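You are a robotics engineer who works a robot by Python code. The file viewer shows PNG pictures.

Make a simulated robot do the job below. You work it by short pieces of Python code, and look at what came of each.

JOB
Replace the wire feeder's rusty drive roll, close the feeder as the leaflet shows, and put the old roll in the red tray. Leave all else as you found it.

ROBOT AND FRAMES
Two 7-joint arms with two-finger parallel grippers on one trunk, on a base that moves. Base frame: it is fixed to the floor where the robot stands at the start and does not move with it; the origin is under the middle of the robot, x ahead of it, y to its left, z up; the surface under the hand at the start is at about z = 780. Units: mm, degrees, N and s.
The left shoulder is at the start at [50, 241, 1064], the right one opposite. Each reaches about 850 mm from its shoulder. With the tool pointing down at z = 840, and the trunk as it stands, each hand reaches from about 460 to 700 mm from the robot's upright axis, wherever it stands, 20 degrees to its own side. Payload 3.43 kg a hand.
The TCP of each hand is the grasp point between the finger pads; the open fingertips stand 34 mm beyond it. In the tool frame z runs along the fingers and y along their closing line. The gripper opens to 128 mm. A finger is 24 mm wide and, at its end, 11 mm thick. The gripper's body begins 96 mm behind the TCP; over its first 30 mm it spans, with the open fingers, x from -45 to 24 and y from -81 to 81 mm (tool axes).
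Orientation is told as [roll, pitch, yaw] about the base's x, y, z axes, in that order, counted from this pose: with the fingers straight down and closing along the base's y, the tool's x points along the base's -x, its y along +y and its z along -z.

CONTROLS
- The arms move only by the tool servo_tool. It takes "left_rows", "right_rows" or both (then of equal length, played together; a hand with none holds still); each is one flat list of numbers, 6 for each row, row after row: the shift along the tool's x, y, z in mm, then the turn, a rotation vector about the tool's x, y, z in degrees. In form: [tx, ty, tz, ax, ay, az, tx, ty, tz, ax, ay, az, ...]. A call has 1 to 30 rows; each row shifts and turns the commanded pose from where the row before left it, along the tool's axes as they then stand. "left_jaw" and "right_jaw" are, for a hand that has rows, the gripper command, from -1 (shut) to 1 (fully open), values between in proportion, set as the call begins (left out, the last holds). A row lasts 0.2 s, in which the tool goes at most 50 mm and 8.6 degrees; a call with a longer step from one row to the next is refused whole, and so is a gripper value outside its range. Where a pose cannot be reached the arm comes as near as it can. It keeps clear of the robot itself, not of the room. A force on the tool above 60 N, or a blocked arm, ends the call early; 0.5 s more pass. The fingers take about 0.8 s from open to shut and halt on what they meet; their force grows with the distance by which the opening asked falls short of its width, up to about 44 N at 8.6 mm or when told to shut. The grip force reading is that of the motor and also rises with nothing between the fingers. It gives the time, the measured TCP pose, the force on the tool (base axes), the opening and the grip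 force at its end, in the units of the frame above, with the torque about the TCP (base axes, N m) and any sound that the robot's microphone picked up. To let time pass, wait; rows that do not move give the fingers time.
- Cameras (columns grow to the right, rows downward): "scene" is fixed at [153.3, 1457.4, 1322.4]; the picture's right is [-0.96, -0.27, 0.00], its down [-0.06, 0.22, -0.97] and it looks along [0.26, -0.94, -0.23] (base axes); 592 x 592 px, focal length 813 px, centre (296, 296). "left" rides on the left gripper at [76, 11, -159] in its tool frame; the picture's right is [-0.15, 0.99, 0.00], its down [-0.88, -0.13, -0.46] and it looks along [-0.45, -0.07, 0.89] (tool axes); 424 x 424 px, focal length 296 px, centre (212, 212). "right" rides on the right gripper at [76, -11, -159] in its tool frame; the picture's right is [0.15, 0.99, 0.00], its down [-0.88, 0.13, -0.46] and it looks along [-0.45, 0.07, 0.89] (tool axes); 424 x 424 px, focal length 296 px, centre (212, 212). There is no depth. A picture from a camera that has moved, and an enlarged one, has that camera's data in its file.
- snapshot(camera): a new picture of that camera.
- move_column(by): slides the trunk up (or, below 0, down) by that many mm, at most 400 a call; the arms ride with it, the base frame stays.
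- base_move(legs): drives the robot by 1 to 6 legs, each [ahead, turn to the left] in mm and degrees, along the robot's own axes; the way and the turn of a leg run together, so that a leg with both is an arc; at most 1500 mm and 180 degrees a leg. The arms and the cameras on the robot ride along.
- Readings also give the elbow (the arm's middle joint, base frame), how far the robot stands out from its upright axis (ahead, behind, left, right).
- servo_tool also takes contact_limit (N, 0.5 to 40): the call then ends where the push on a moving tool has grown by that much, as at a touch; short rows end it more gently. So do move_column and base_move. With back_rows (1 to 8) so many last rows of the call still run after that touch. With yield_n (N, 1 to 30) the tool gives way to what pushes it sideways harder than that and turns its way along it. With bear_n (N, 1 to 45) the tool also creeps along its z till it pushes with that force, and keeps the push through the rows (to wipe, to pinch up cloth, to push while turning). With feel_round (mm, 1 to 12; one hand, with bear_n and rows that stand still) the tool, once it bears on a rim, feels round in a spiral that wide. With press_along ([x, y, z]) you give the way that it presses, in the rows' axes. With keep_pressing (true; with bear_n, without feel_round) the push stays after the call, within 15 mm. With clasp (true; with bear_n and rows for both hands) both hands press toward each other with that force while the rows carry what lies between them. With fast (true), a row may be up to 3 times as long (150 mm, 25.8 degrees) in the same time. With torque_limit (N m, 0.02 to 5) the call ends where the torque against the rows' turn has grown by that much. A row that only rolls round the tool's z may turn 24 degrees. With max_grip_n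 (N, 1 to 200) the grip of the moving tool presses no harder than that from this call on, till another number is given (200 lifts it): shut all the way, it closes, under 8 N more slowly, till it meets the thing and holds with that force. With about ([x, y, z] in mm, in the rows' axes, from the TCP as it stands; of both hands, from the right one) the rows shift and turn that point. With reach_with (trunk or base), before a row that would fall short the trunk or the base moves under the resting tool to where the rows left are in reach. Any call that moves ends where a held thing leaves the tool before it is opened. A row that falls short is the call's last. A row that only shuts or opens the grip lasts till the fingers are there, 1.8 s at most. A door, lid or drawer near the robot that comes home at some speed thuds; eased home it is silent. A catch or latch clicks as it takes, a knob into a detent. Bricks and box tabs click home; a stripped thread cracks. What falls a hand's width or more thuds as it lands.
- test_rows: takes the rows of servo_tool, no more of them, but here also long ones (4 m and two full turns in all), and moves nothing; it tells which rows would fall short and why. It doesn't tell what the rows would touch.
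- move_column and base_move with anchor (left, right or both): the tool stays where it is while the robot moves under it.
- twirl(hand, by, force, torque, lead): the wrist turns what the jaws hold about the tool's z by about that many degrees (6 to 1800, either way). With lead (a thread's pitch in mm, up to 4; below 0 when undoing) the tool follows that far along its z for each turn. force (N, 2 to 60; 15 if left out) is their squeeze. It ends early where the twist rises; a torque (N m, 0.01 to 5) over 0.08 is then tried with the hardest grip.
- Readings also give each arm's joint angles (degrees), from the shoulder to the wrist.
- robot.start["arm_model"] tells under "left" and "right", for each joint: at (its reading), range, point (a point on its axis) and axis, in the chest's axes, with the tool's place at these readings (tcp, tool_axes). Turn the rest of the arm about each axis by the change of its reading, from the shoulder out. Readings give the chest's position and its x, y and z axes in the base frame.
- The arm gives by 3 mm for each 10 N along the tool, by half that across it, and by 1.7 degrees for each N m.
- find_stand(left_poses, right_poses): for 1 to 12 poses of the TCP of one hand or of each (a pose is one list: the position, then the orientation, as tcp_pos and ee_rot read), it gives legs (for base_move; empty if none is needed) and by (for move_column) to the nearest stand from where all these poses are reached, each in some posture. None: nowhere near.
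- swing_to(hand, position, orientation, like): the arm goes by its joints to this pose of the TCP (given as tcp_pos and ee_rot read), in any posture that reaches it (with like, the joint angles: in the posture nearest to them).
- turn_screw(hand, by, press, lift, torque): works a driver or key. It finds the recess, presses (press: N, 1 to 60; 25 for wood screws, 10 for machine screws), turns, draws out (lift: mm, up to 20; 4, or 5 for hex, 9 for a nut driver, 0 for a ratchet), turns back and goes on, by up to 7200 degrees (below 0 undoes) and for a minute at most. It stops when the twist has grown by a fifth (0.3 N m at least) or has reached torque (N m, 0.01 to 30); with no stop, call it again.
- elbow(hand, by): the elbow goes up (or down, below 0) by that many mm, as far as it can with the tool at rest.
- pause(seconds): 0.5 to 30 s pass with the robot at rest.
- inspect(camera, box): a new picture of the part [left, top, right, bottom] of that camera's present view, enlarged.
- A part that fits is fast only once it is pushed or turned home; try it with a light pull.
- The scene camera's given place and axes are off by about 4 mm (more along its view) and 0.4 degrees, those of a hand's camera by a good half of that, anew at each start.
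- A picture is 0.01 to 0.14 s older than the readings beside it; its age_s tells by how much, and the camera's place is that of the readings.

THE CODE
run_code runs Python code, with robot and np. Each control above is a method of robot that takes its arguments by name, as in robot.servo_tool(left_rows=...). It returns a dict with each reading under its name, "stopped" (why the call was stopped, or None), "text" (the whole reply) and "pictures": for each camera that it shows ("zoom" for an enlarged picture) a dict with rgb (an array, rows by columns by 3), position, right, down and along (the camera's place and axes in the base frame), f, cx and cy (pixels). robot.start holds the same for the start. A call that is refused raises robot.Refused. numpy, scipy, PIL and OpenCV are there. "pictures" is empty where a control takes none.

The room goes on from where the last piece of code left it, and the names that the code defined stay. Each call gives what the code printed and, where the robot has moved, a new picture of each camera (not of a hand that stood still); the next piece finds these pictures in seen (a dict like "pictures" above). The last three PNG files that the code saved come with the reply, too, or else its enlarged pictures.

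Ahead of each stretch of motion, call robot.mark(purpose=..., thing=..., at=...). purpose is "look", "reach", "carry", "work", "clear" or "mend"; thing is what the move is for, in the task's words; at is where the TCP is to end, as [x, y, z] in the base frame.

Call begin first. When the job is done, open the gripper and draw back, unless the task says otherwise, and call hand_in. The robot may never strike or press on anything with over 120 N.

Request:
begin()

```text
The code runs in /workdir/runs/start0.
time: 0.0
left_tcp_pos: [367.5, -67.2, 1048.0]
left_ee_rot: [0.1, -0.1, 0.0]
left_ft_force: [-0.3, -0.1, -0.1]
left_torque: [-0.01, -0.03, 0.01]
left_width: 127.9
left_finger_force: 0.1
left_joint angles: [112.2, -1.1, -74.3, 79.9, -69.8, 107.8, -92.7]
left_elbow: [336.1, 214.2, 1186.4]
right_tcp_pos: [356.8, -408.0, 1024.0]
right_ee_rot: [0.0, 0.0, -0.1]
right_ft_force: [-0.3, -0.3, -0.4]
right_torque: [0.02, 0.0, -0.02]
right_width: 128.0
right_finger_force: 0.1
right_joint angles: [-4.4, 117.1, 22.2, 105.6, -59.1, 97.6, -155.8]
right_elbow: [80.1, -515.3, 1210.0]
trunk travel left (down, up): [-235.0, 166.0]
robot x, y, heading: [4.1, 3.9, 0.1]
stands out: [413.0, 280.0, 295.0, 585.0]
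chest position: [0.6, 0.1, 1064.4]
chest axes: [[1.0, 0.0, 0.0], [0.0, 1.0, 0.0], [0.0, 0.0, 1.0]]
at 0 s; pictures: scene, right, left
```

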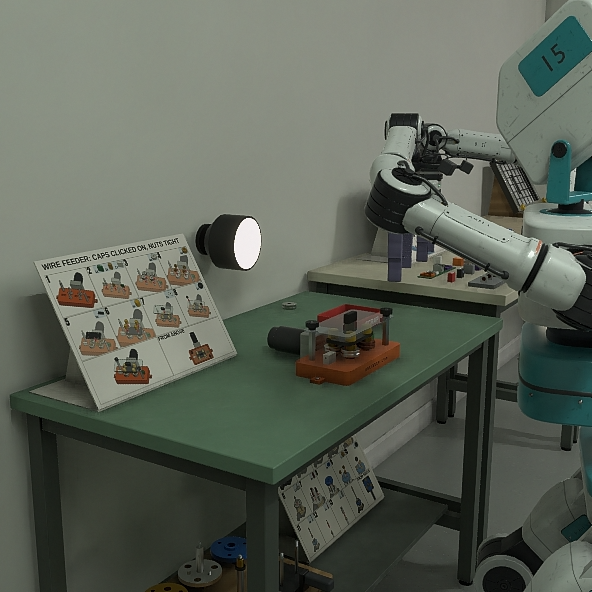

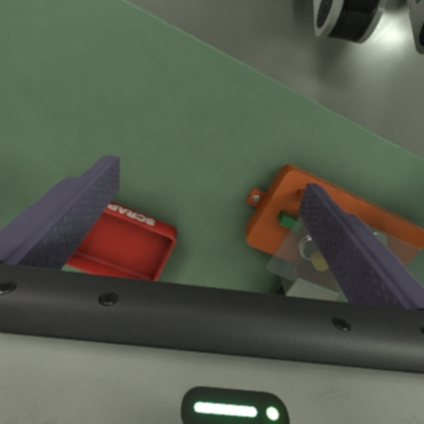

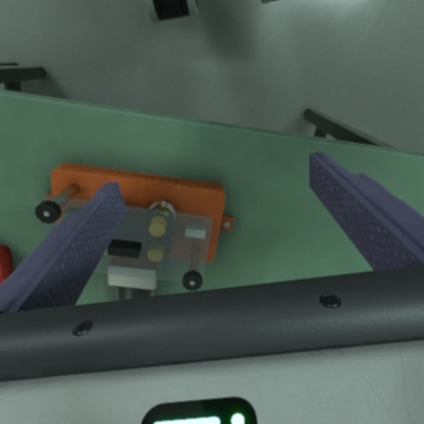

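```python
from PIL import Image
def sv(p,name,size=None):
    im=Image.fromarray(np.array(p['rgb']).astype(np.uint8))
    if size: im=im.resize((size,int(size*im.size[1]/im.size[0])),Image.LANCZOS)
    im.save(name); return im
r=robot.inspect(camera='scene',box=[25,220,245,420]); print(r['text']); p=r['pictures']['zoom']; print(p['rgb'].shape,{k:v for k,v in p.items() if k!='rgb'})
sv(p,'a.png')
r=robot.inspect(camera='scene',box=[260,280,410,400]); p=r['pictures']['zoom'];sv(p,'b.png')
print(robot.start.keys())
print(robot.start['arm_model'])
```

```text
2.69 times; it has an f, cx and cy of its own
(592, 592, 3) {'position': array([ 153.3, 1457.4, 1322.4]), 'right': array([-0.9634, -0.2682,  0.    ]), 'down': array([-0.0614,  0.2207, -0.9734]), 'along': array([ 0.261 , -0.9378, -0.2291]), 'f': 2188.4, 'cx': 729.2, 'cy': 231.4, 'age_s': 0.038}
dict_keys(['stopped', 'text', 'time', 'left_tcp_pos', 'left_ee_rot', 'left_ft_force', 'left_torque', 'left_width', 'left_finger_force', 'left_joint angles', 'left_elbow', 'right_tcp_pos', 'right_ee_rot', 'right_ft_force', 'right_torque', 'right_width', 'right_finger_force', 'right_joint angles', 'right_elbow', 'trunk travel left (down, up)', 'robot x, y, heading', 'stands out', 'chest position', 'chest axes', 'pictures', 'arm_model'])
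{'left': {'at': [112.15, -1.09, -74.33, 79.93, -69.82, 107.78, -92.66], 'range': [[-66.0, 170.0], [-23.0, 147.0], [-147.0, 147.0], [2.0, 144.0], [-164.0, 164.0], [-115.0, 115.0], [-172.0, 172.0]], 'point': [[50.0, 176.8, 0.0], [50.0, 241.2, 0.0], [136.1, 239.4, 35.1], [334.7, 216.0, 121.7], [357.7, 127.7, 157.6], [366.8, -66.3, 220.0], [366.8, -66.4, 165.0]], 'axis': [[0.0, -1.0, 0.0], [-0.3771, 0.0, 0.9262], [-0.926, 0.019, -0.377], [0.3583, -0.2701, -0.8937], [-0.045, 0.9511, -0.3055], [0.9989, 0.0472, 0.0001], [-0.0001, 0.0002, 1.0]], 'slides': [False, False, False, False, False, False, False], 'tcp': [366.8, -66.4, -16.0], 'tool_axes': [[-1.0, -0.0009, -0.0001], [-0.0009, 1.0, -0.0002], [0.0001, -0.0002, -1.0]]}, 'right': {'at': [-4.35, 117.13, 22.2, 105.57, -59.1, 97.65, -155.83], 'range': [[-66.0, 170.0], [-23.0, 147.0], [-147.0, 147.0], [2.0, 144.0], [-164.0, 164.0], [-115.0, 115.0], [-172.0, 172.0]], 'point': [[50.0, -176.7, 0.0], [50.0, -241.1, 0.0], [53.2, -323.9, 42.3], [79.7, -513.6, 146.3], [172.3, -490.9, 169.2], [356.9, -408.3, 196.4], [356.9, -408.3, 141.4]], 'axis': [[0.0, -1.0, 0.0], [-0.9971, 0.0, 0.0759], [0.0346, -0.8899, 0.4548], [-0.3142, 0.4223, 0.8503], [0.9046, 0.4049, 0.1332], [-0.4085, 0.9127, -0.0003], [0.0002, -0.0002, -1.0]], 'slides': [False, False, False, False, False, False, False], 'tcp': [356.9, -408.4, -39.6], 'tool_axes': [[-1.0, 0.0011, -0.0002], [0.0011, 1.0, -0.0002], [0.0002, -0.0002, -1.0]]}}
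at 0 s; pictures: a.png, b.png
```

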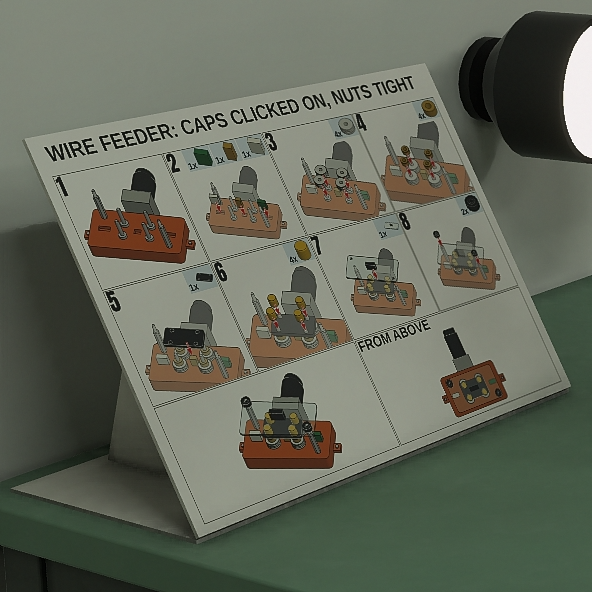

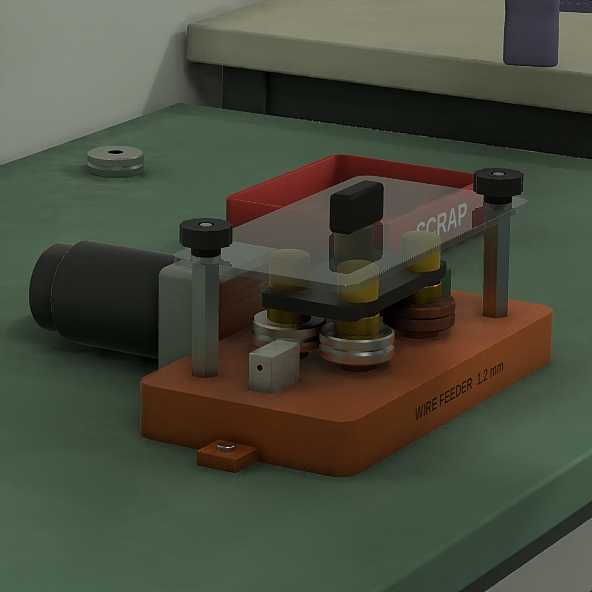

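```python
def zoom(cam,box,name,size=None):
    r=robot.inspect(camera=cam,box=box); p=r['pictures']['zoom']; sv(p,name,size); return p
z1=zoom('scene',[40,255,140,355],'a.png',1000)
z2=zoom('scene',[120,240,220,340],'b.png',1000)
z3=zoom('scene',[95,315,235,405],'c.png',1000)
```

```text
at 0 s; pictures: a.png, b.png, c.png
```

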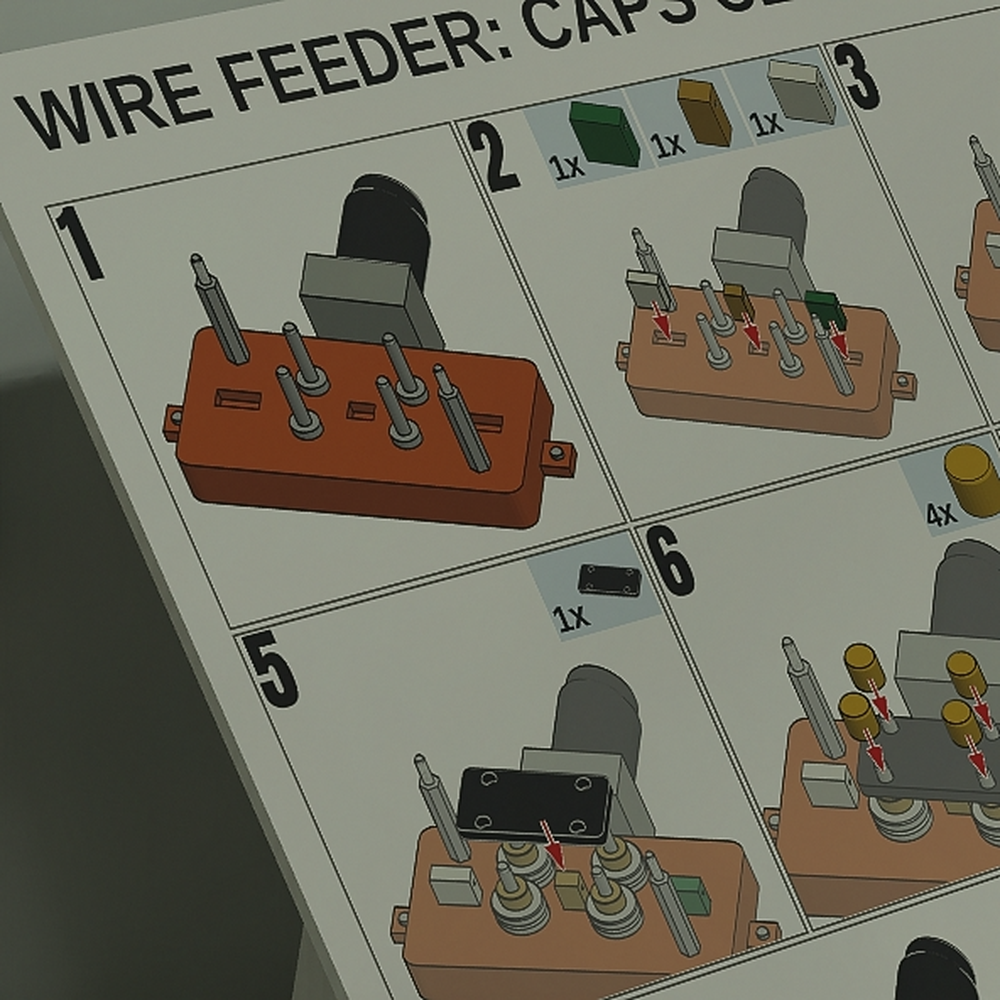

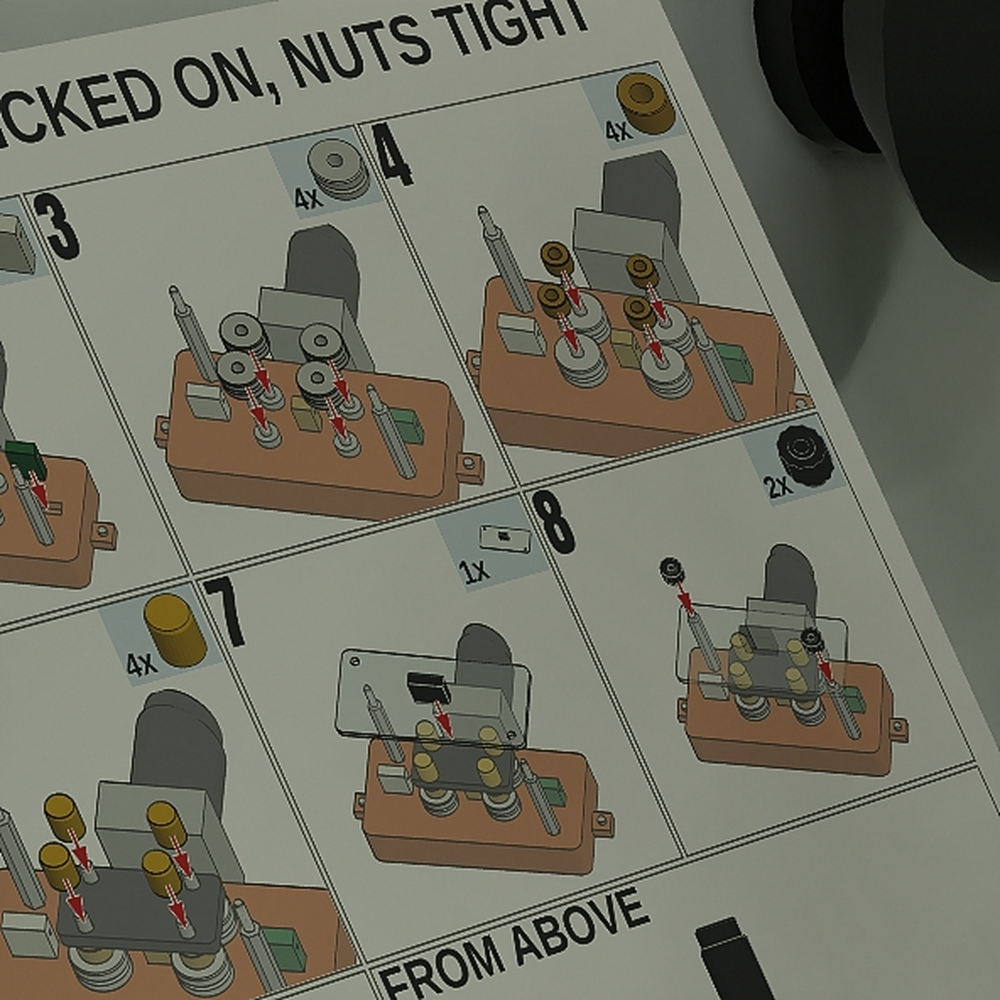

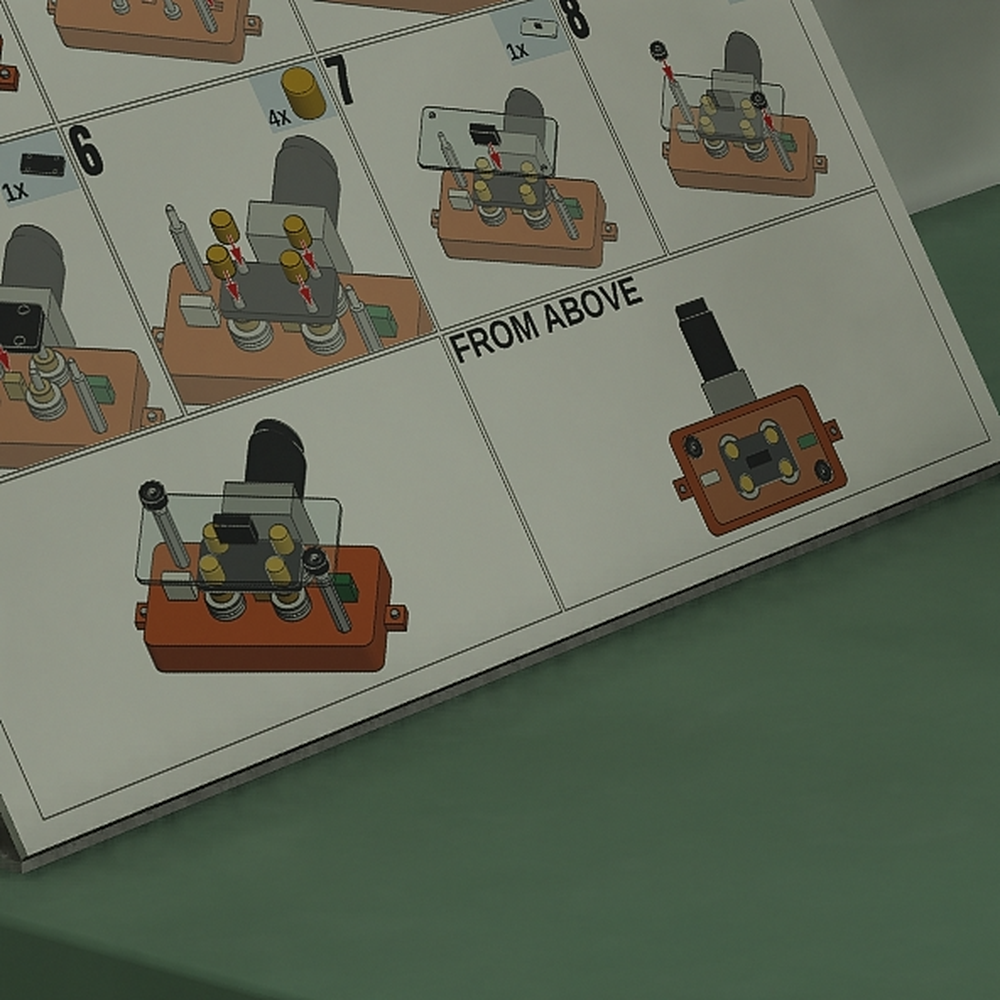

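```python
S1=zoom('scene',[294,290,404,400],'a.png',1184)
L1=zoom('left',[20,130,250,360],'b.png',1000)
R1=zoom('right',[230,140,424,334],'c.png',1000)
for p in (S1,L1,R1): print(p['rgb'].shape,{k:v for k,v in p.items() if k!='rgb'})
```

```text
(592, 592, 3) {'position': array([ 153.3, 1457.4, 1322.4]), 'right': array([-0.9634, -0.2682,  0.    ]), 'down': array([-0.0614,  0.2207, -0.9734]), 'along': array([ 0.261 , -0.9378, -0.2291]), 'f': 4376.8, 'cx': 10.8, 'cy': 32.3, 'age_s': 0.038}
(424, 424, 3) {'position': array([ 289.5,  -55.3, 1206.5]), 'right': array([ 1.467e-01,  9.892e-01, -2.000e-04]), 'down': array([ 0.8813, -0.1308,  0.454 ]), 'along': array([ 0.4491, -0.0668, -0.891 ]), 'f': 544.7, 'cx': 353.9, 'cy': 151.2, 'age_s': 0.04}
(424, 424, 3) {'position': array([ 279.1, -419.1, 1183.4]), 'right': array([-1.447e-01,  9.895e-01, -2.000e-04]), 'down': array([0.8805, 0.129 , 0.4563]), 'along': array([ 0.4515,  0.0658, -0.8898]), 'f': 645.8, 'cx': -39.3, 'cy': 157.4, 'age_s': 0.053}
at 0 s; pictures: a.png, b.png, c.png
```

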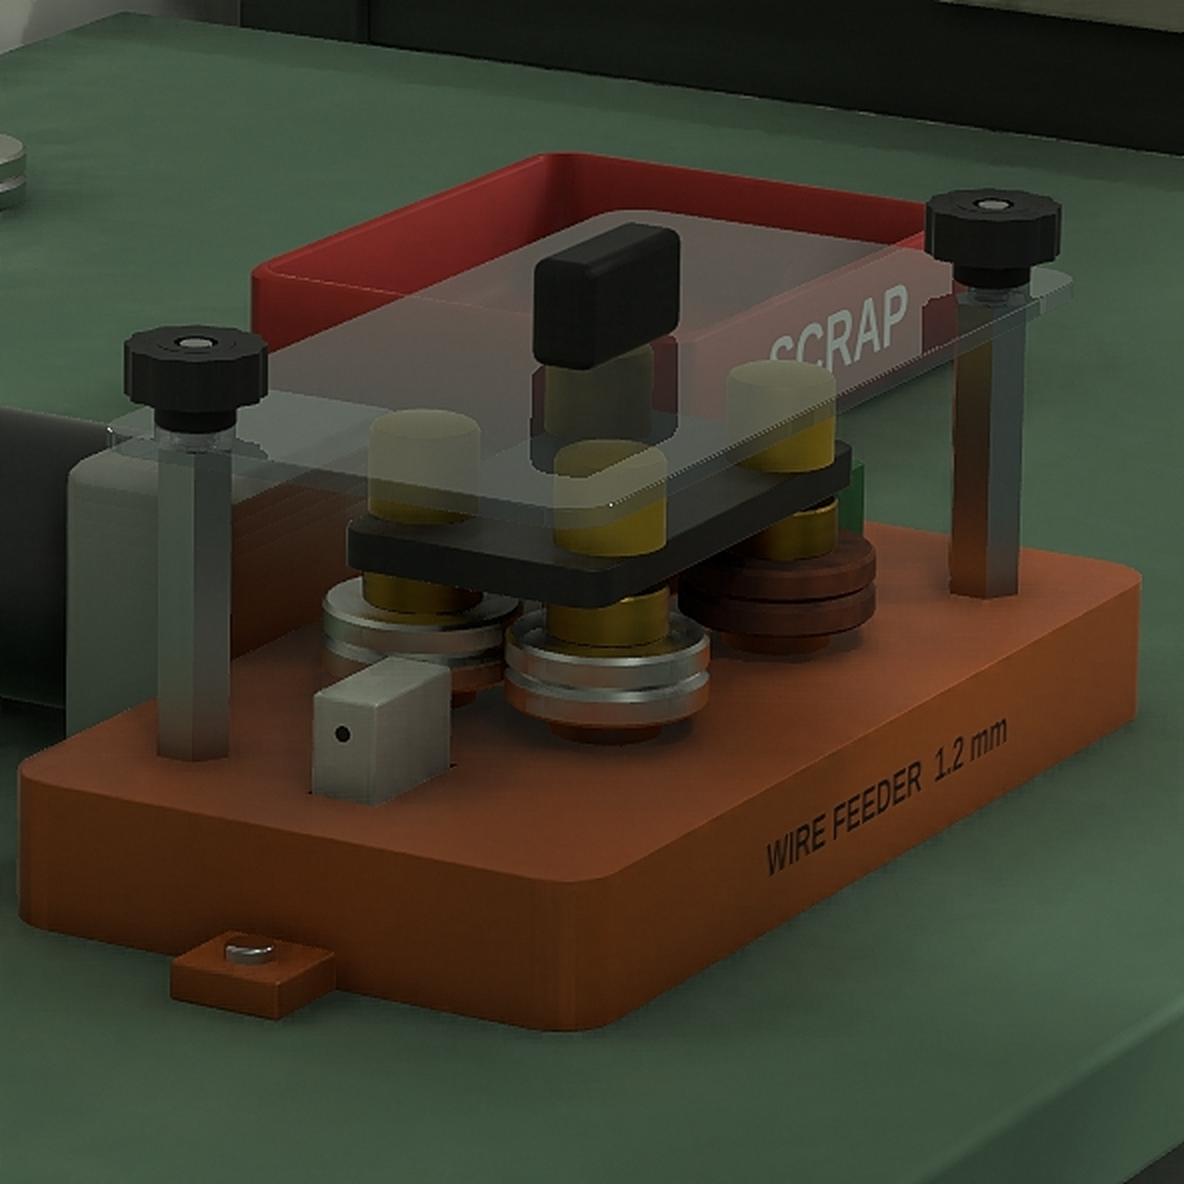

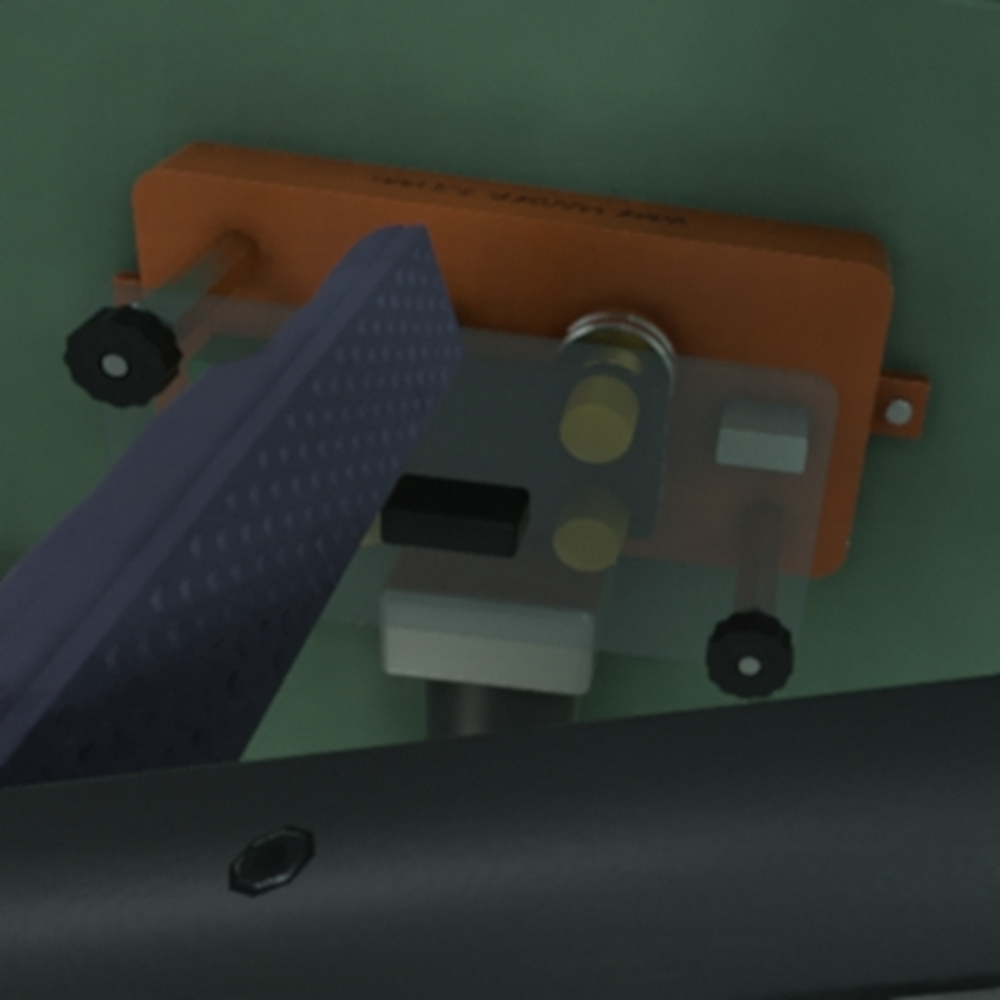

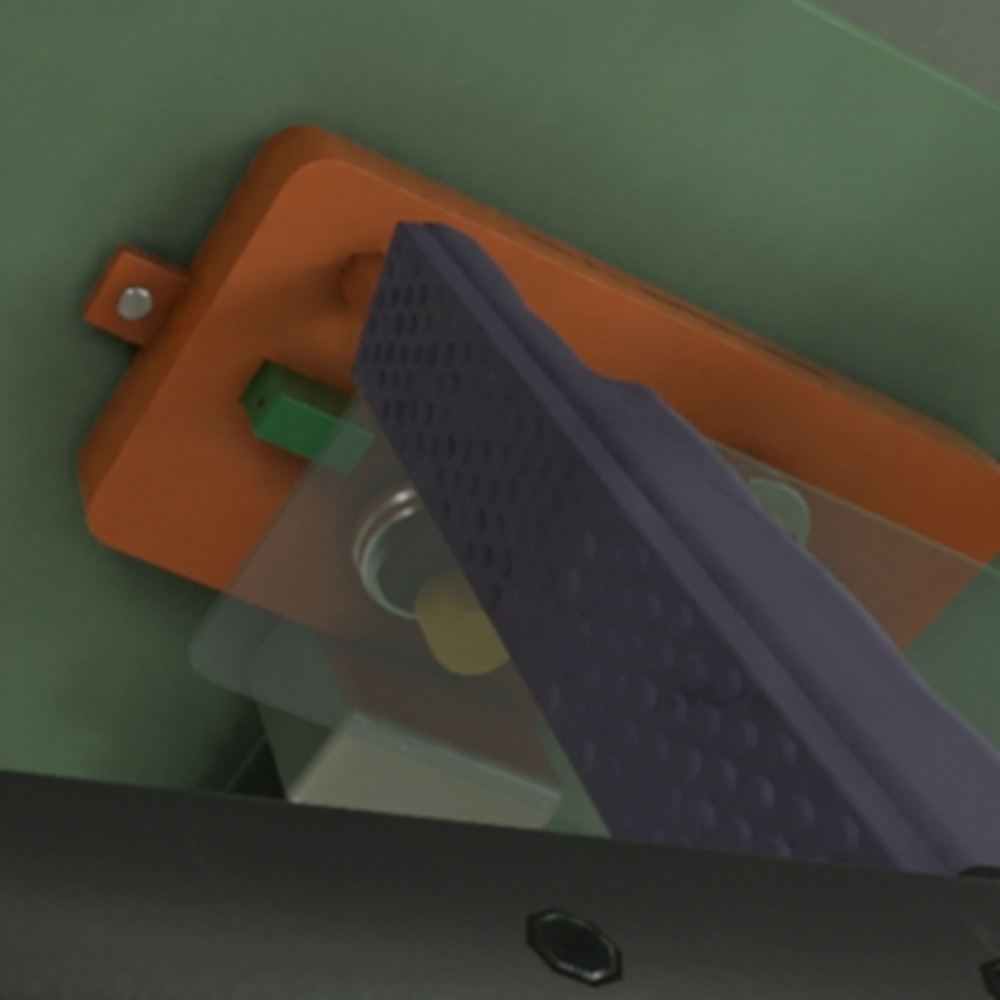

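```python
from scipy.spatial.transform import Rotation as Rot
np.set_printoptions(precision=2,suppress=True)
def ray(p,u,v,size=None):
    s=1 if size is None else p['rgb'].shape[1]/size
    u*=s;v*=s
    d=np.array(p['along'])+np.array(p['right'])*(u-p['cx'])/p['f']+np.array(p['down'])*(v-p['cy'])/p['f']
    return np.array(p['position'],float),d/np.linalg.norm(d)
def tri(*rays):
    A=np.zeros((3,3));b=np.zeros(3)
    for o,d in rays:
        M=np.eye(3)-np.outer(d,d);A+=M;b+=M@o
    x=np.linalg.solve(A,b)
    return x,[round(float(np.linalg.norm(np.cross(x-o,d))),2) for o,d in rays]
def onz(r,z):
    o,d=r;return o+d*(z-o[2])/d[2]
def proj(p,X,size=None):
    s=1 if size is None else size/p['rgb'].shape[1]
    d=np.array(X,float)-p['position'];z=d@p['along']
    return np.stack([(p['cx']+p['f']*(d@p['right'])/z)*s,(p['cy']+p['f']*(d@p['down'])/z)*s],-1)
print('nutA',tri(ray(S1,196,343,1184),ray(L1,750,665,1000)))
print('nutB',tri(ray(S1,992,205,1184),ray(L1,114,365,1000)))
print('screwL',tri(ray(S1,249,948,1184),ray(L1,899,411,1000)))
print('capFL',tri(ray(S1,610,455,1184),ray(L1,596,432,1000)))
print('capBL',tri(ray(S1,425,424,1184),ray(L1,586,544,1000)))
print('handle',tri(ray(S1,607,245,1184),ray(L1,452,533,1000)))
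print('screwR',onz(ray(R1,134,302,1000),790))
S0=robot.start['pictures']['scene'];L0=robot.start['pictures']['left'];R0=robot.start['pictures']['right']
for n,uv in dict(c1=(10,395),c2=(272,470),c3=(503,318),c4=(306,291),roll=(289.3,307)).items():
    print(n,onz(ray(S0,*uv),780))
for uv in [(122,0),(424,160),(177,228),(158,280),(108,203)]: print(uv,onz(ray(R0,*uv),780),onz(ray(R0,*uv),805))
for uv in [(0,93),(424,158)]: print(uv,onz(ray(L0,*uv),780))
S2=zoom('scene',[270,270,370,370],'a.png',1184)
R2=zoom('right',[0,130,220,350],'b.png',1000)
```

```text
nutA (array([ 558.26, -122.78,  883.49]), [0.11, 0.11])
nutB (array([ 428.57, -284.88,  879.53]), [1.74, 1.74])
screwL (array([531.79, -66.39, 781.13]), [1.2, 1.2])
capFL (array([ 483.06, -160.19,  855.84]), [1.26, 1.26])
capBL (array([ 523.75, -173.31,  855.85]), [0.6, 0.6])
handle (array([ 493.22, -201.58,  887.4 ]), [0.84, 0.84])
screwR [ 447.57 -329.58  790.  ]
c1 [1077.58  183.09  780.  ]
c2 [495.96 362.72 780.  ]
c3 [ 183.32 -666.27  780.  ]
c4 [ 759.92 -833.73  780.  ]
roll [ 753.55 -630.58  780.  ]
(122, 0) [ 233.98 -527.85  780.  ] [ 236.78 -521.11  805.  ]
(424, 160) [ 359.24 -106.02  780.  ] [ 354.27 -125.43  805.  ]
(177, 228) [ 519.87 -439.81  780.  ] [ 504.95 -438.53  805.  ]
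(158, 280) [ 628.94 -462.97  780.  ] [ 607.26 -460.25  805.  ]
(108, 203) [ 491.42 -546.95  780.  ] [ 478.26 -539.02  805.  ]
(0, 93) [ 285.11 -342.82  780.  ]
(424, 158) [461.7  236.64 780.  ]
at 0 s; pictures: a.png, b.png
```

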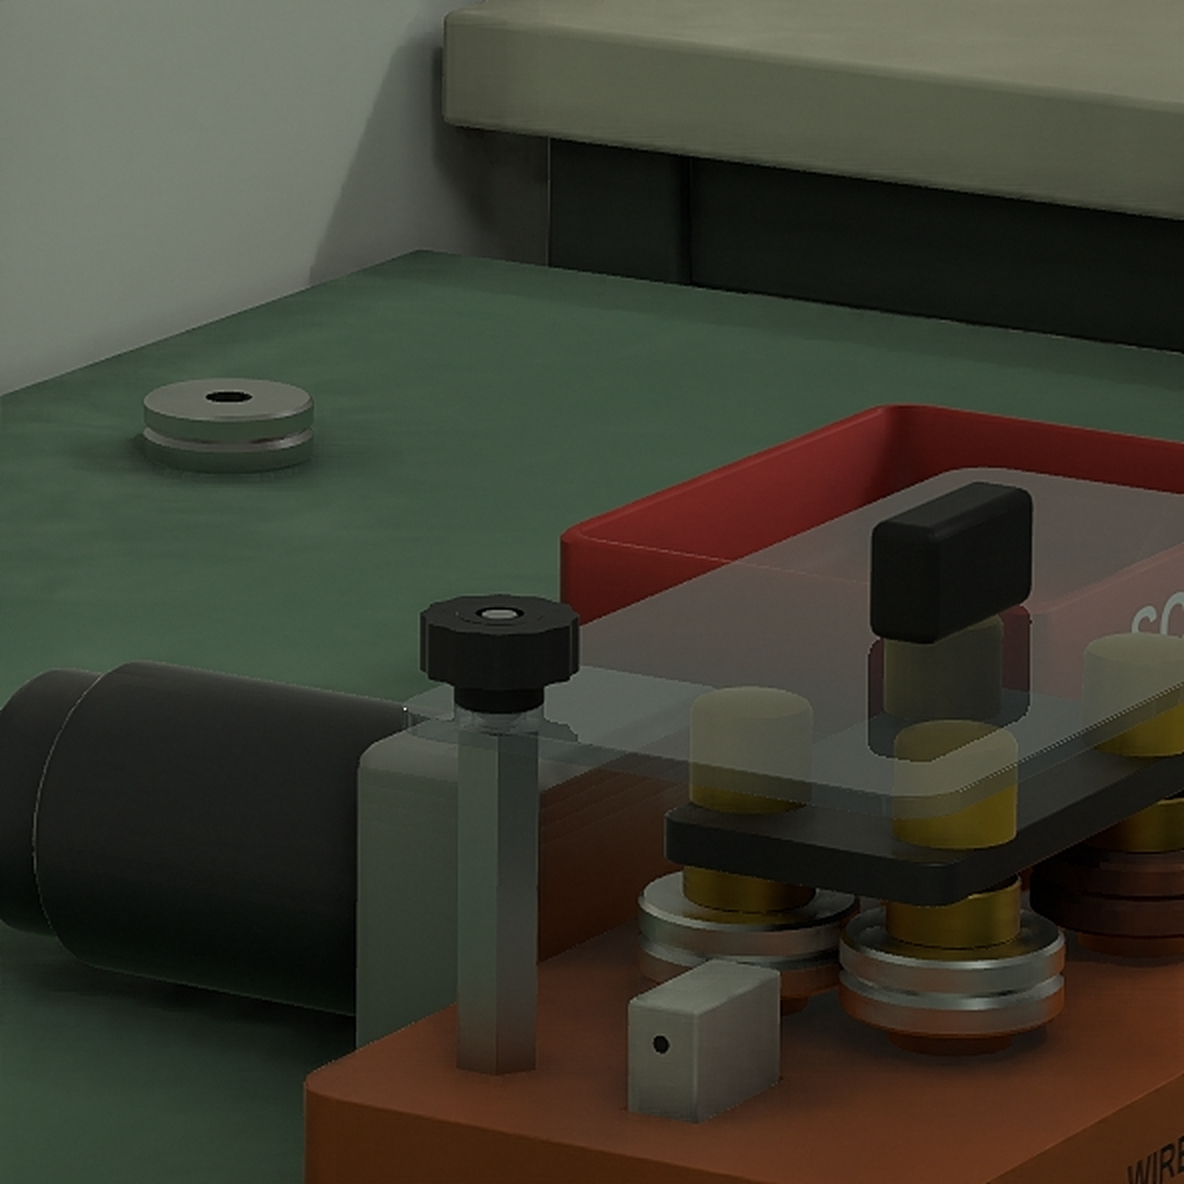

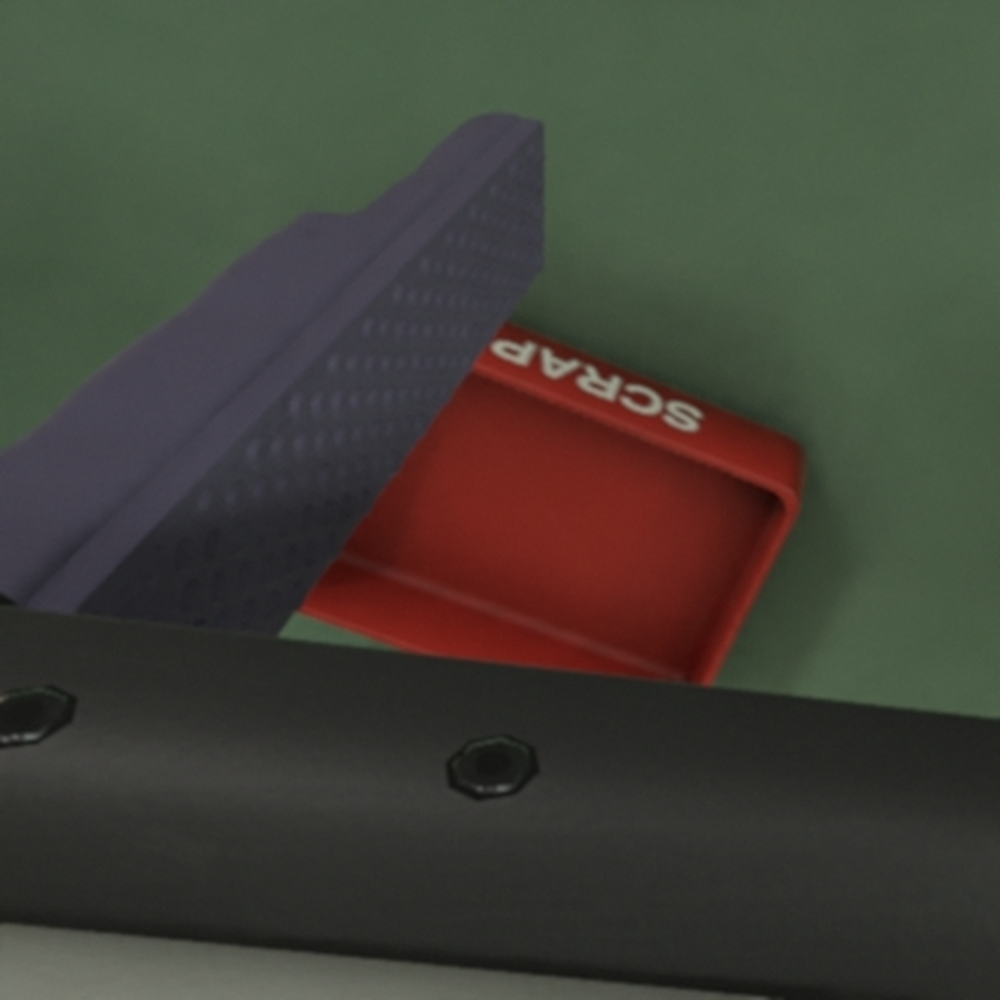

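```python
for yaw in (-17,-40,20):
  for pitch in (0,-15,-30,-45):
    try:
        r=robot.find_stand(right_poses=[[760,-654,815,0,pitch,yaw]]); print(yaw,pitch,r['text'])
    except Exception as e: print(e)
r=robot.find_stand(right_poses=[[760,-654,815,0,0,-17],[428,-285,905,0,0,-17],[462,-232,845,0,0,-17]],left_poses=[[558,-123,905,0,0,-17],[493,-203,870,0,0,-17]]); print(r)
S3=zoom('scene',[150,300,592,592],'a.png',1184)
S4=zoom('scene',[200,240,520,480],'b.png',1184)
L2=zoom('left',[0,0,424,200],'c.png',1000)
```

```text
-17 0 legs: [[0.0, -78.7], [382.4, 0.0], [0.0, 138.7]]
by: -100.0
-17 -15 legs: [[0.0, -76.0], [309.2, 0.0], [0.0, 106.0]]
by: 0.0
-17 -30 legs: [[0.0, -45.0], [212.1, 0.0], [0.0, 45.0]]
by: 0.0
-17 -45 legs: [[0.0, -45.0], [212.1, 0.0], [0.0, 45.0]]
by: 0.0
-40 0 legs: [[0.0, -78.7], [382.4, 0.0], [0.0, 138.7]]
by: -100.0
-40 -15 legs: [[0.0, -76.0], [309.2, 0.0], [0.0, 106.0]]
by: 0.0
-40 -30 legs: [[0.0, -26.6], [167.7, 0.0], [0.0, 41.6]]
by: 0.0
-40 -45 legs: [[0.0, -45.0], [212.1, 0.0], [0.0, 45.0]]
by: 0.0
20 0 legs: [[0.0, -78.7], [382.4, 0.0], [0.0, 138.7]]
by: -100.0
20 -15 legs: [[0.0, -76.0], [309.2, 0.0], [0.0, 106.0]]
by: 0.0
20 -30 legs: [[0.0, -76.0], [309.2, 0.0], [0.0, 91.0]]
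by: 0.0
20 -45 legs: [[0.0, -76.0], [309.2, 0.0], [0.0, 91.0]]
by: 0.0
{'stopped': None, 'text': 'legs: None\nby: None', 'legs': None, 'by': None, 'pictures': {}}
at 0 s; pictures: scene, a.png, b.png, c.png
```

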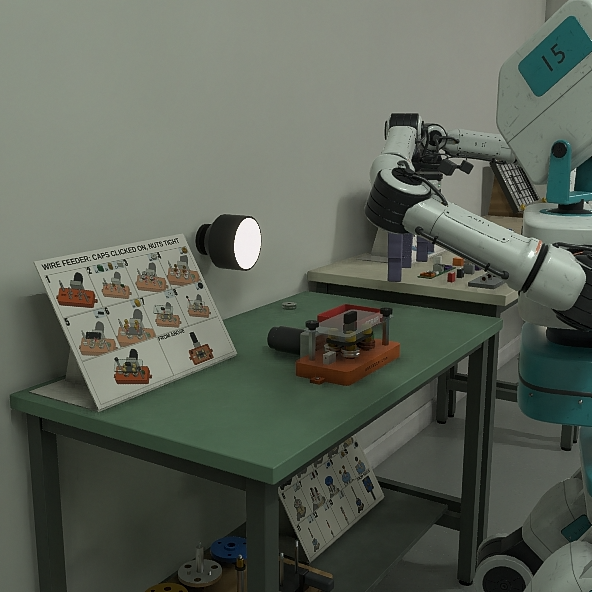

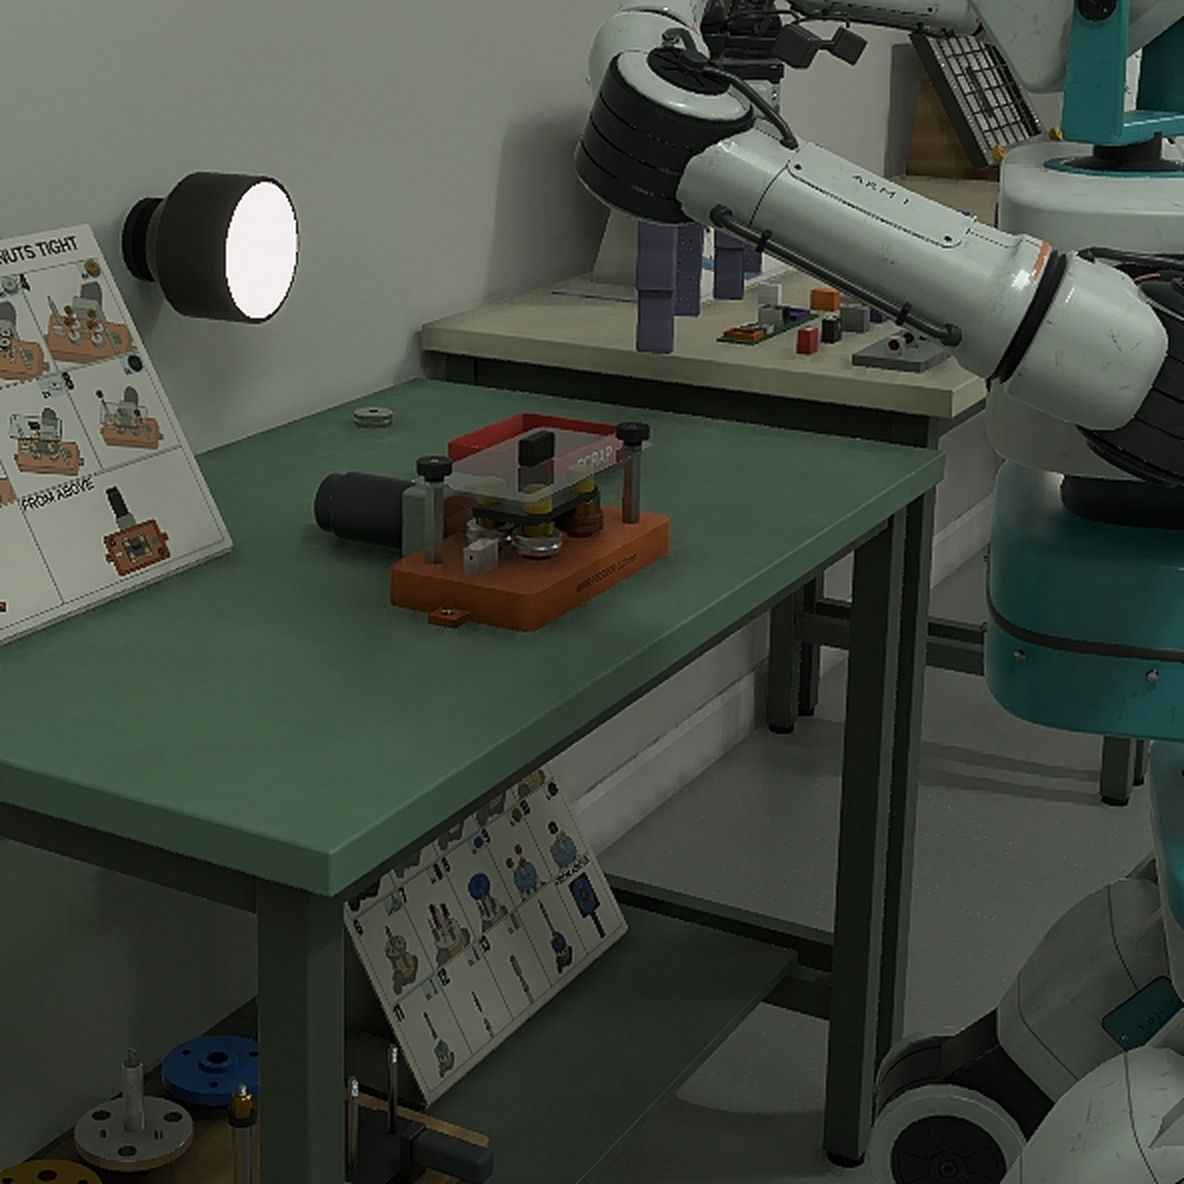

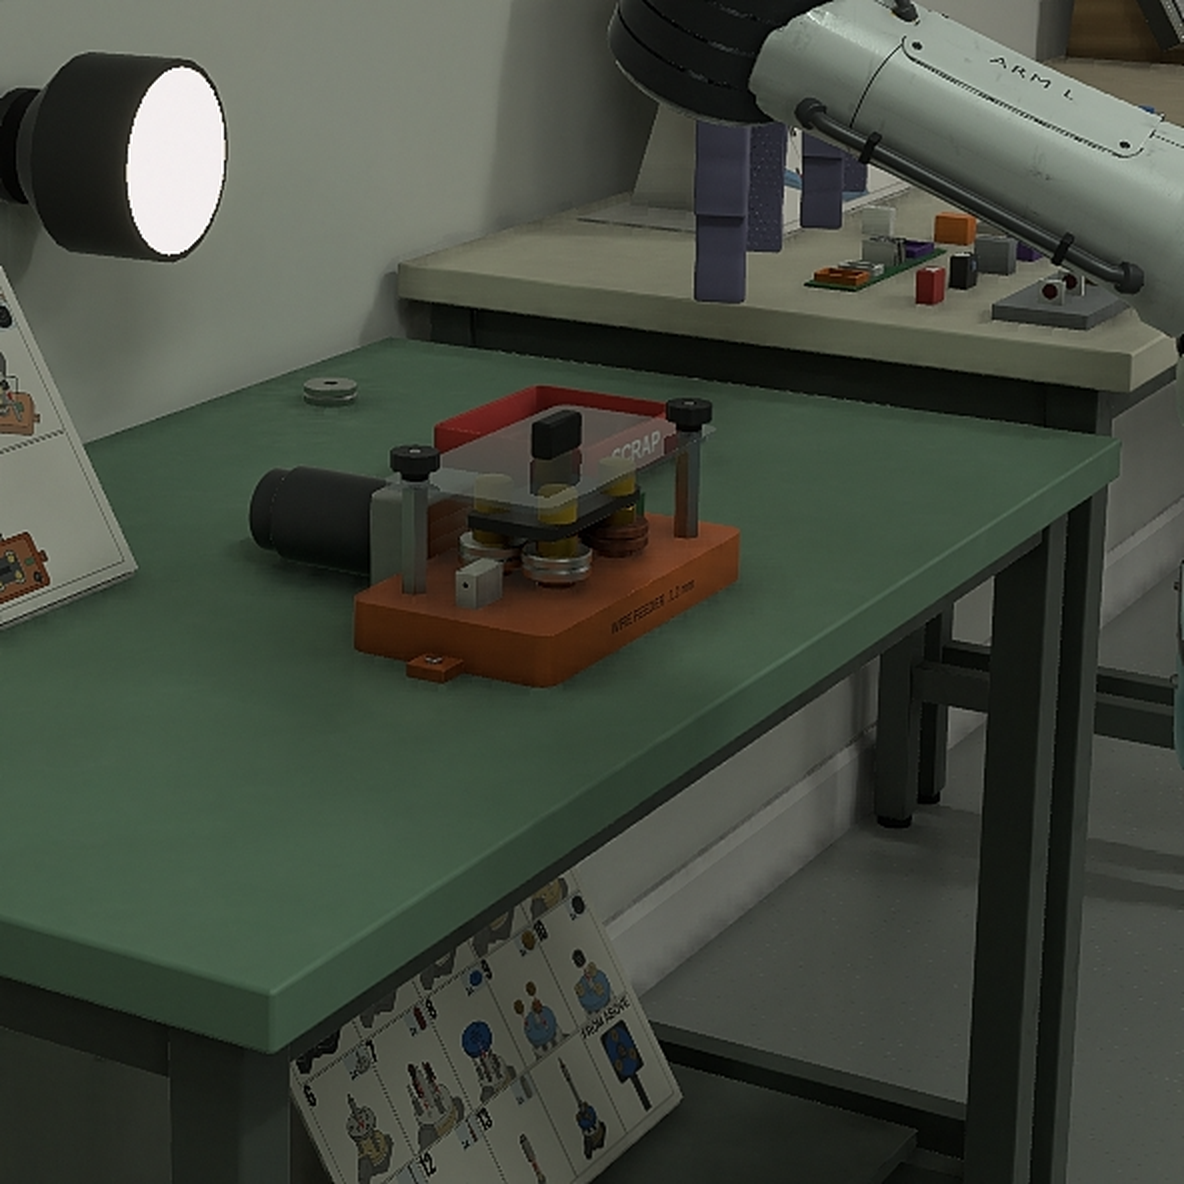

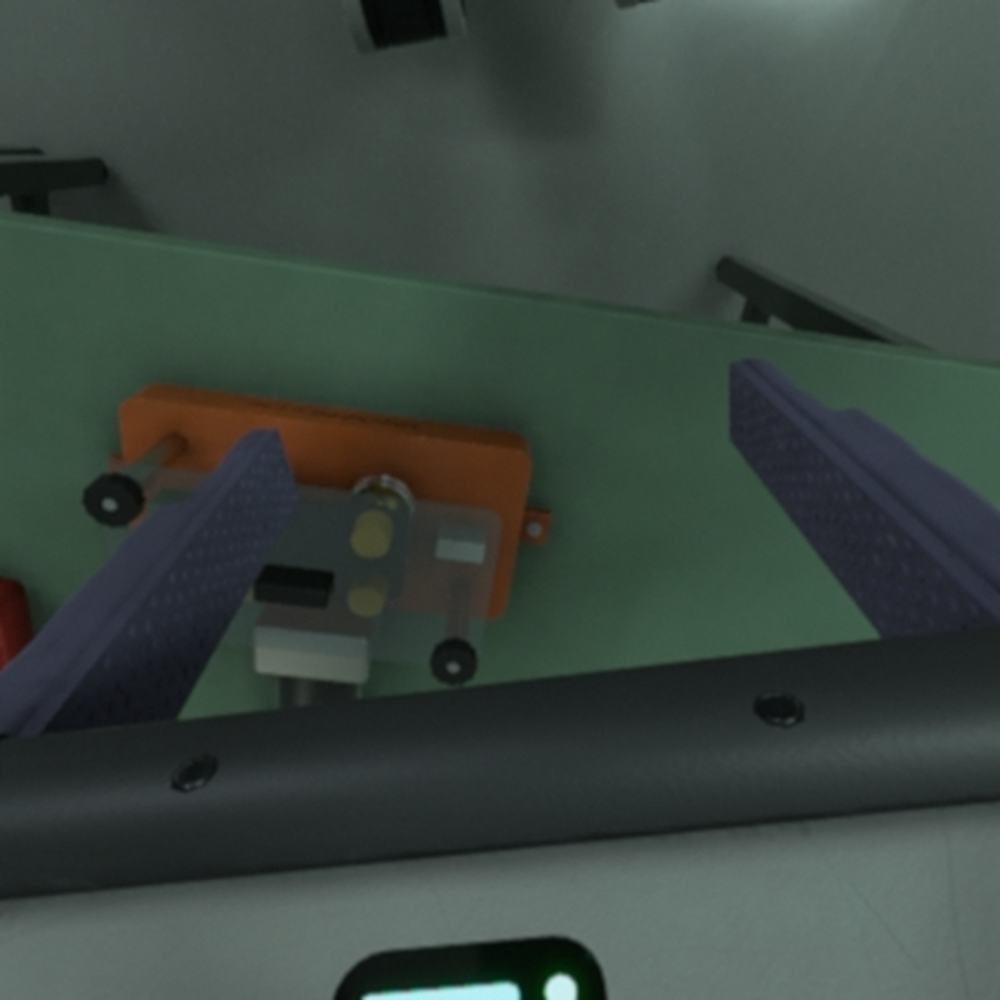

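```python
print('wheel',tri(ray(L0,172,8),ray(R0,347,15)),tri(ray(L0,172,8),ray(R0,347,15),ray(S0,503,570)))
print('other',tri(ray(L0,270,0),ray(R0,424,45)))
for z in (0,100,200,300): print(z,onz(ray(L0,270,1),z),onz(ray(R0,418,48),z))
R3=zoom('right',[280,0,424,144],'a.png',800)
S5=zoom('scene',[440,440,592,592],'b.png',800)
R0m=np.diag([-1.,1,-1])
def Rof(e): return Rot.from_euler('xyz',e,degrees=True).as_matrix()@R0m
def eof(R): return Rot.from_matrix(R@R0m).as_euler('xyz',degrees=True)
def rows_for(p,R,poses):
    out=[]
    for q,Q in poses:
        out+=list(R.T@(np.array(q)-p))+list(Rot.from_matrix(R.T@Q).as_rotvec(degrees=True))
        p=np.array(q,float);R=Q
    return [float(x) for x in out]
st=robot.start
def test_stand(bx,by,h,hand,poses):
    Z=Rot.from_euler('z',-h,degrees=True).as_matrix()
    P=[(Z@(np.array(p[:3])-[bx,by,0]),Z@Rof(p[3:])) for p in poses]
    rows=rows_for(np.array(st[hand+'_tcp_pos']),Rof(st[hand+'_ee_rot']),P)
    return robot.test_rows(**{hand+'_rows':rows})['text']
RP=[[428,-285,960,0,0,-17],[428,-285,905,0,0,-17],[428,-285,905,0,0,60],[428,-285,905,0,0,-90],[428,-285,950,0,0,-17],[400,-420,810,0,0,-17],[558,-123,950,0,0,-17],[558,-123,905,0,0,-17],[462,-232,845,0,0,-17],[560,-510,900,0,0,-17],[740,-640,880,0,-25,-25],[748,-648,812,0,-25,-25],[462,-232,950,0,-25,-17],[450,-228,845,0,-25,-17]]
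LP=[[520,100,1000,0,0,-17],[493,-203,950,0,0,-17],[493,-203,870,0,0,-17],[493,-203,870,0,0,-107],[558,-123,905,0,0,-17]]
for b in [(130,0,0),(100,-160,0),(100,-100,0)]:
    print(b);print(test_stand(*b,'right',RP));print(test_stand(*b,'left',LP))
```

```text
wheel (array([ 156.09, -131.1 ,  386.73]), [11.35, 11.35]) (array([ 151.06, -129.39,  374.1 ]), [14.65, 8.8, 6.1])
other (array([172.65, 104.56, 327.56]), [5.29, 5.29])
0 [139.19 163.87   0.  ] [136.2  288.97   0.  ]
100 [151.65 145.71 100.  ] [148.28 229.14 100.  ]
200 [164.11 127.54 200.  ] [160.35 169.31 200.  ]
300 [176.57 109.37 300.  ] [172.43 109.47 300.  ]
(130, 0, 0)
right hand would fall short: row 3, 7, 8, 9, 11, 12, 13, 14 (row 3: joint 1, 7 at its end (1 is at the shoulder); short by 1.0 mm and 6.0 degrees; the last pose is in reach with the trunk moved by -150.0 mm; with reach_with the robot looks for a place from which the rows are in reach)
left hand would fall short: row 2, 3, 4, 5 (row 2: the arm would meet the robot's body; short by 41.0 mm and 0.0 degrees; another posture of the arm reaches the last pose; with reach_with the robot looks for a place from which the rows are in reach)
(100, -160, 0)
right hand would fall short: row 1, 2, 3, 4, 5, 6, 7, 8, 9, 10, 13, 14 (row 1: the arm would meet the other arm; short by 45.0 mm and 3.0 degrees; another posture of the arm reaches the last pose; with reach_with the robot looks for a place from which the rows are in reach)
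left hand would fall short: row 4, 5 (row 4: joint 7 at its end (1 is at the shoulder); short by 1.0 mm and 26.0 degrees; another posture of the arm reaches the last pose; with reach_with the robot looks for a place from which the rows are in reach)
(100, -100, 0)
right hand would fall short: row 7, 8, 9, 10, 12, 14 (row 7: the arm would meet the other arm; short by 199.0 mm and 0.0 degrees; another posture of the arm reaches the last pose; with reach_with the robot looks for a place from which the rows are in reach)
left hand would fall short: row 4, 5 (row 4: joint 7 at its end (1 is at the shoulder); short by 1.0 mm and 27.0 degrees; another posture of the arm reaches the last pose; with reach_with the robot looks for a place from which the rows are in reach)
at 0 s; pictures: scene, a.png, b.png
```

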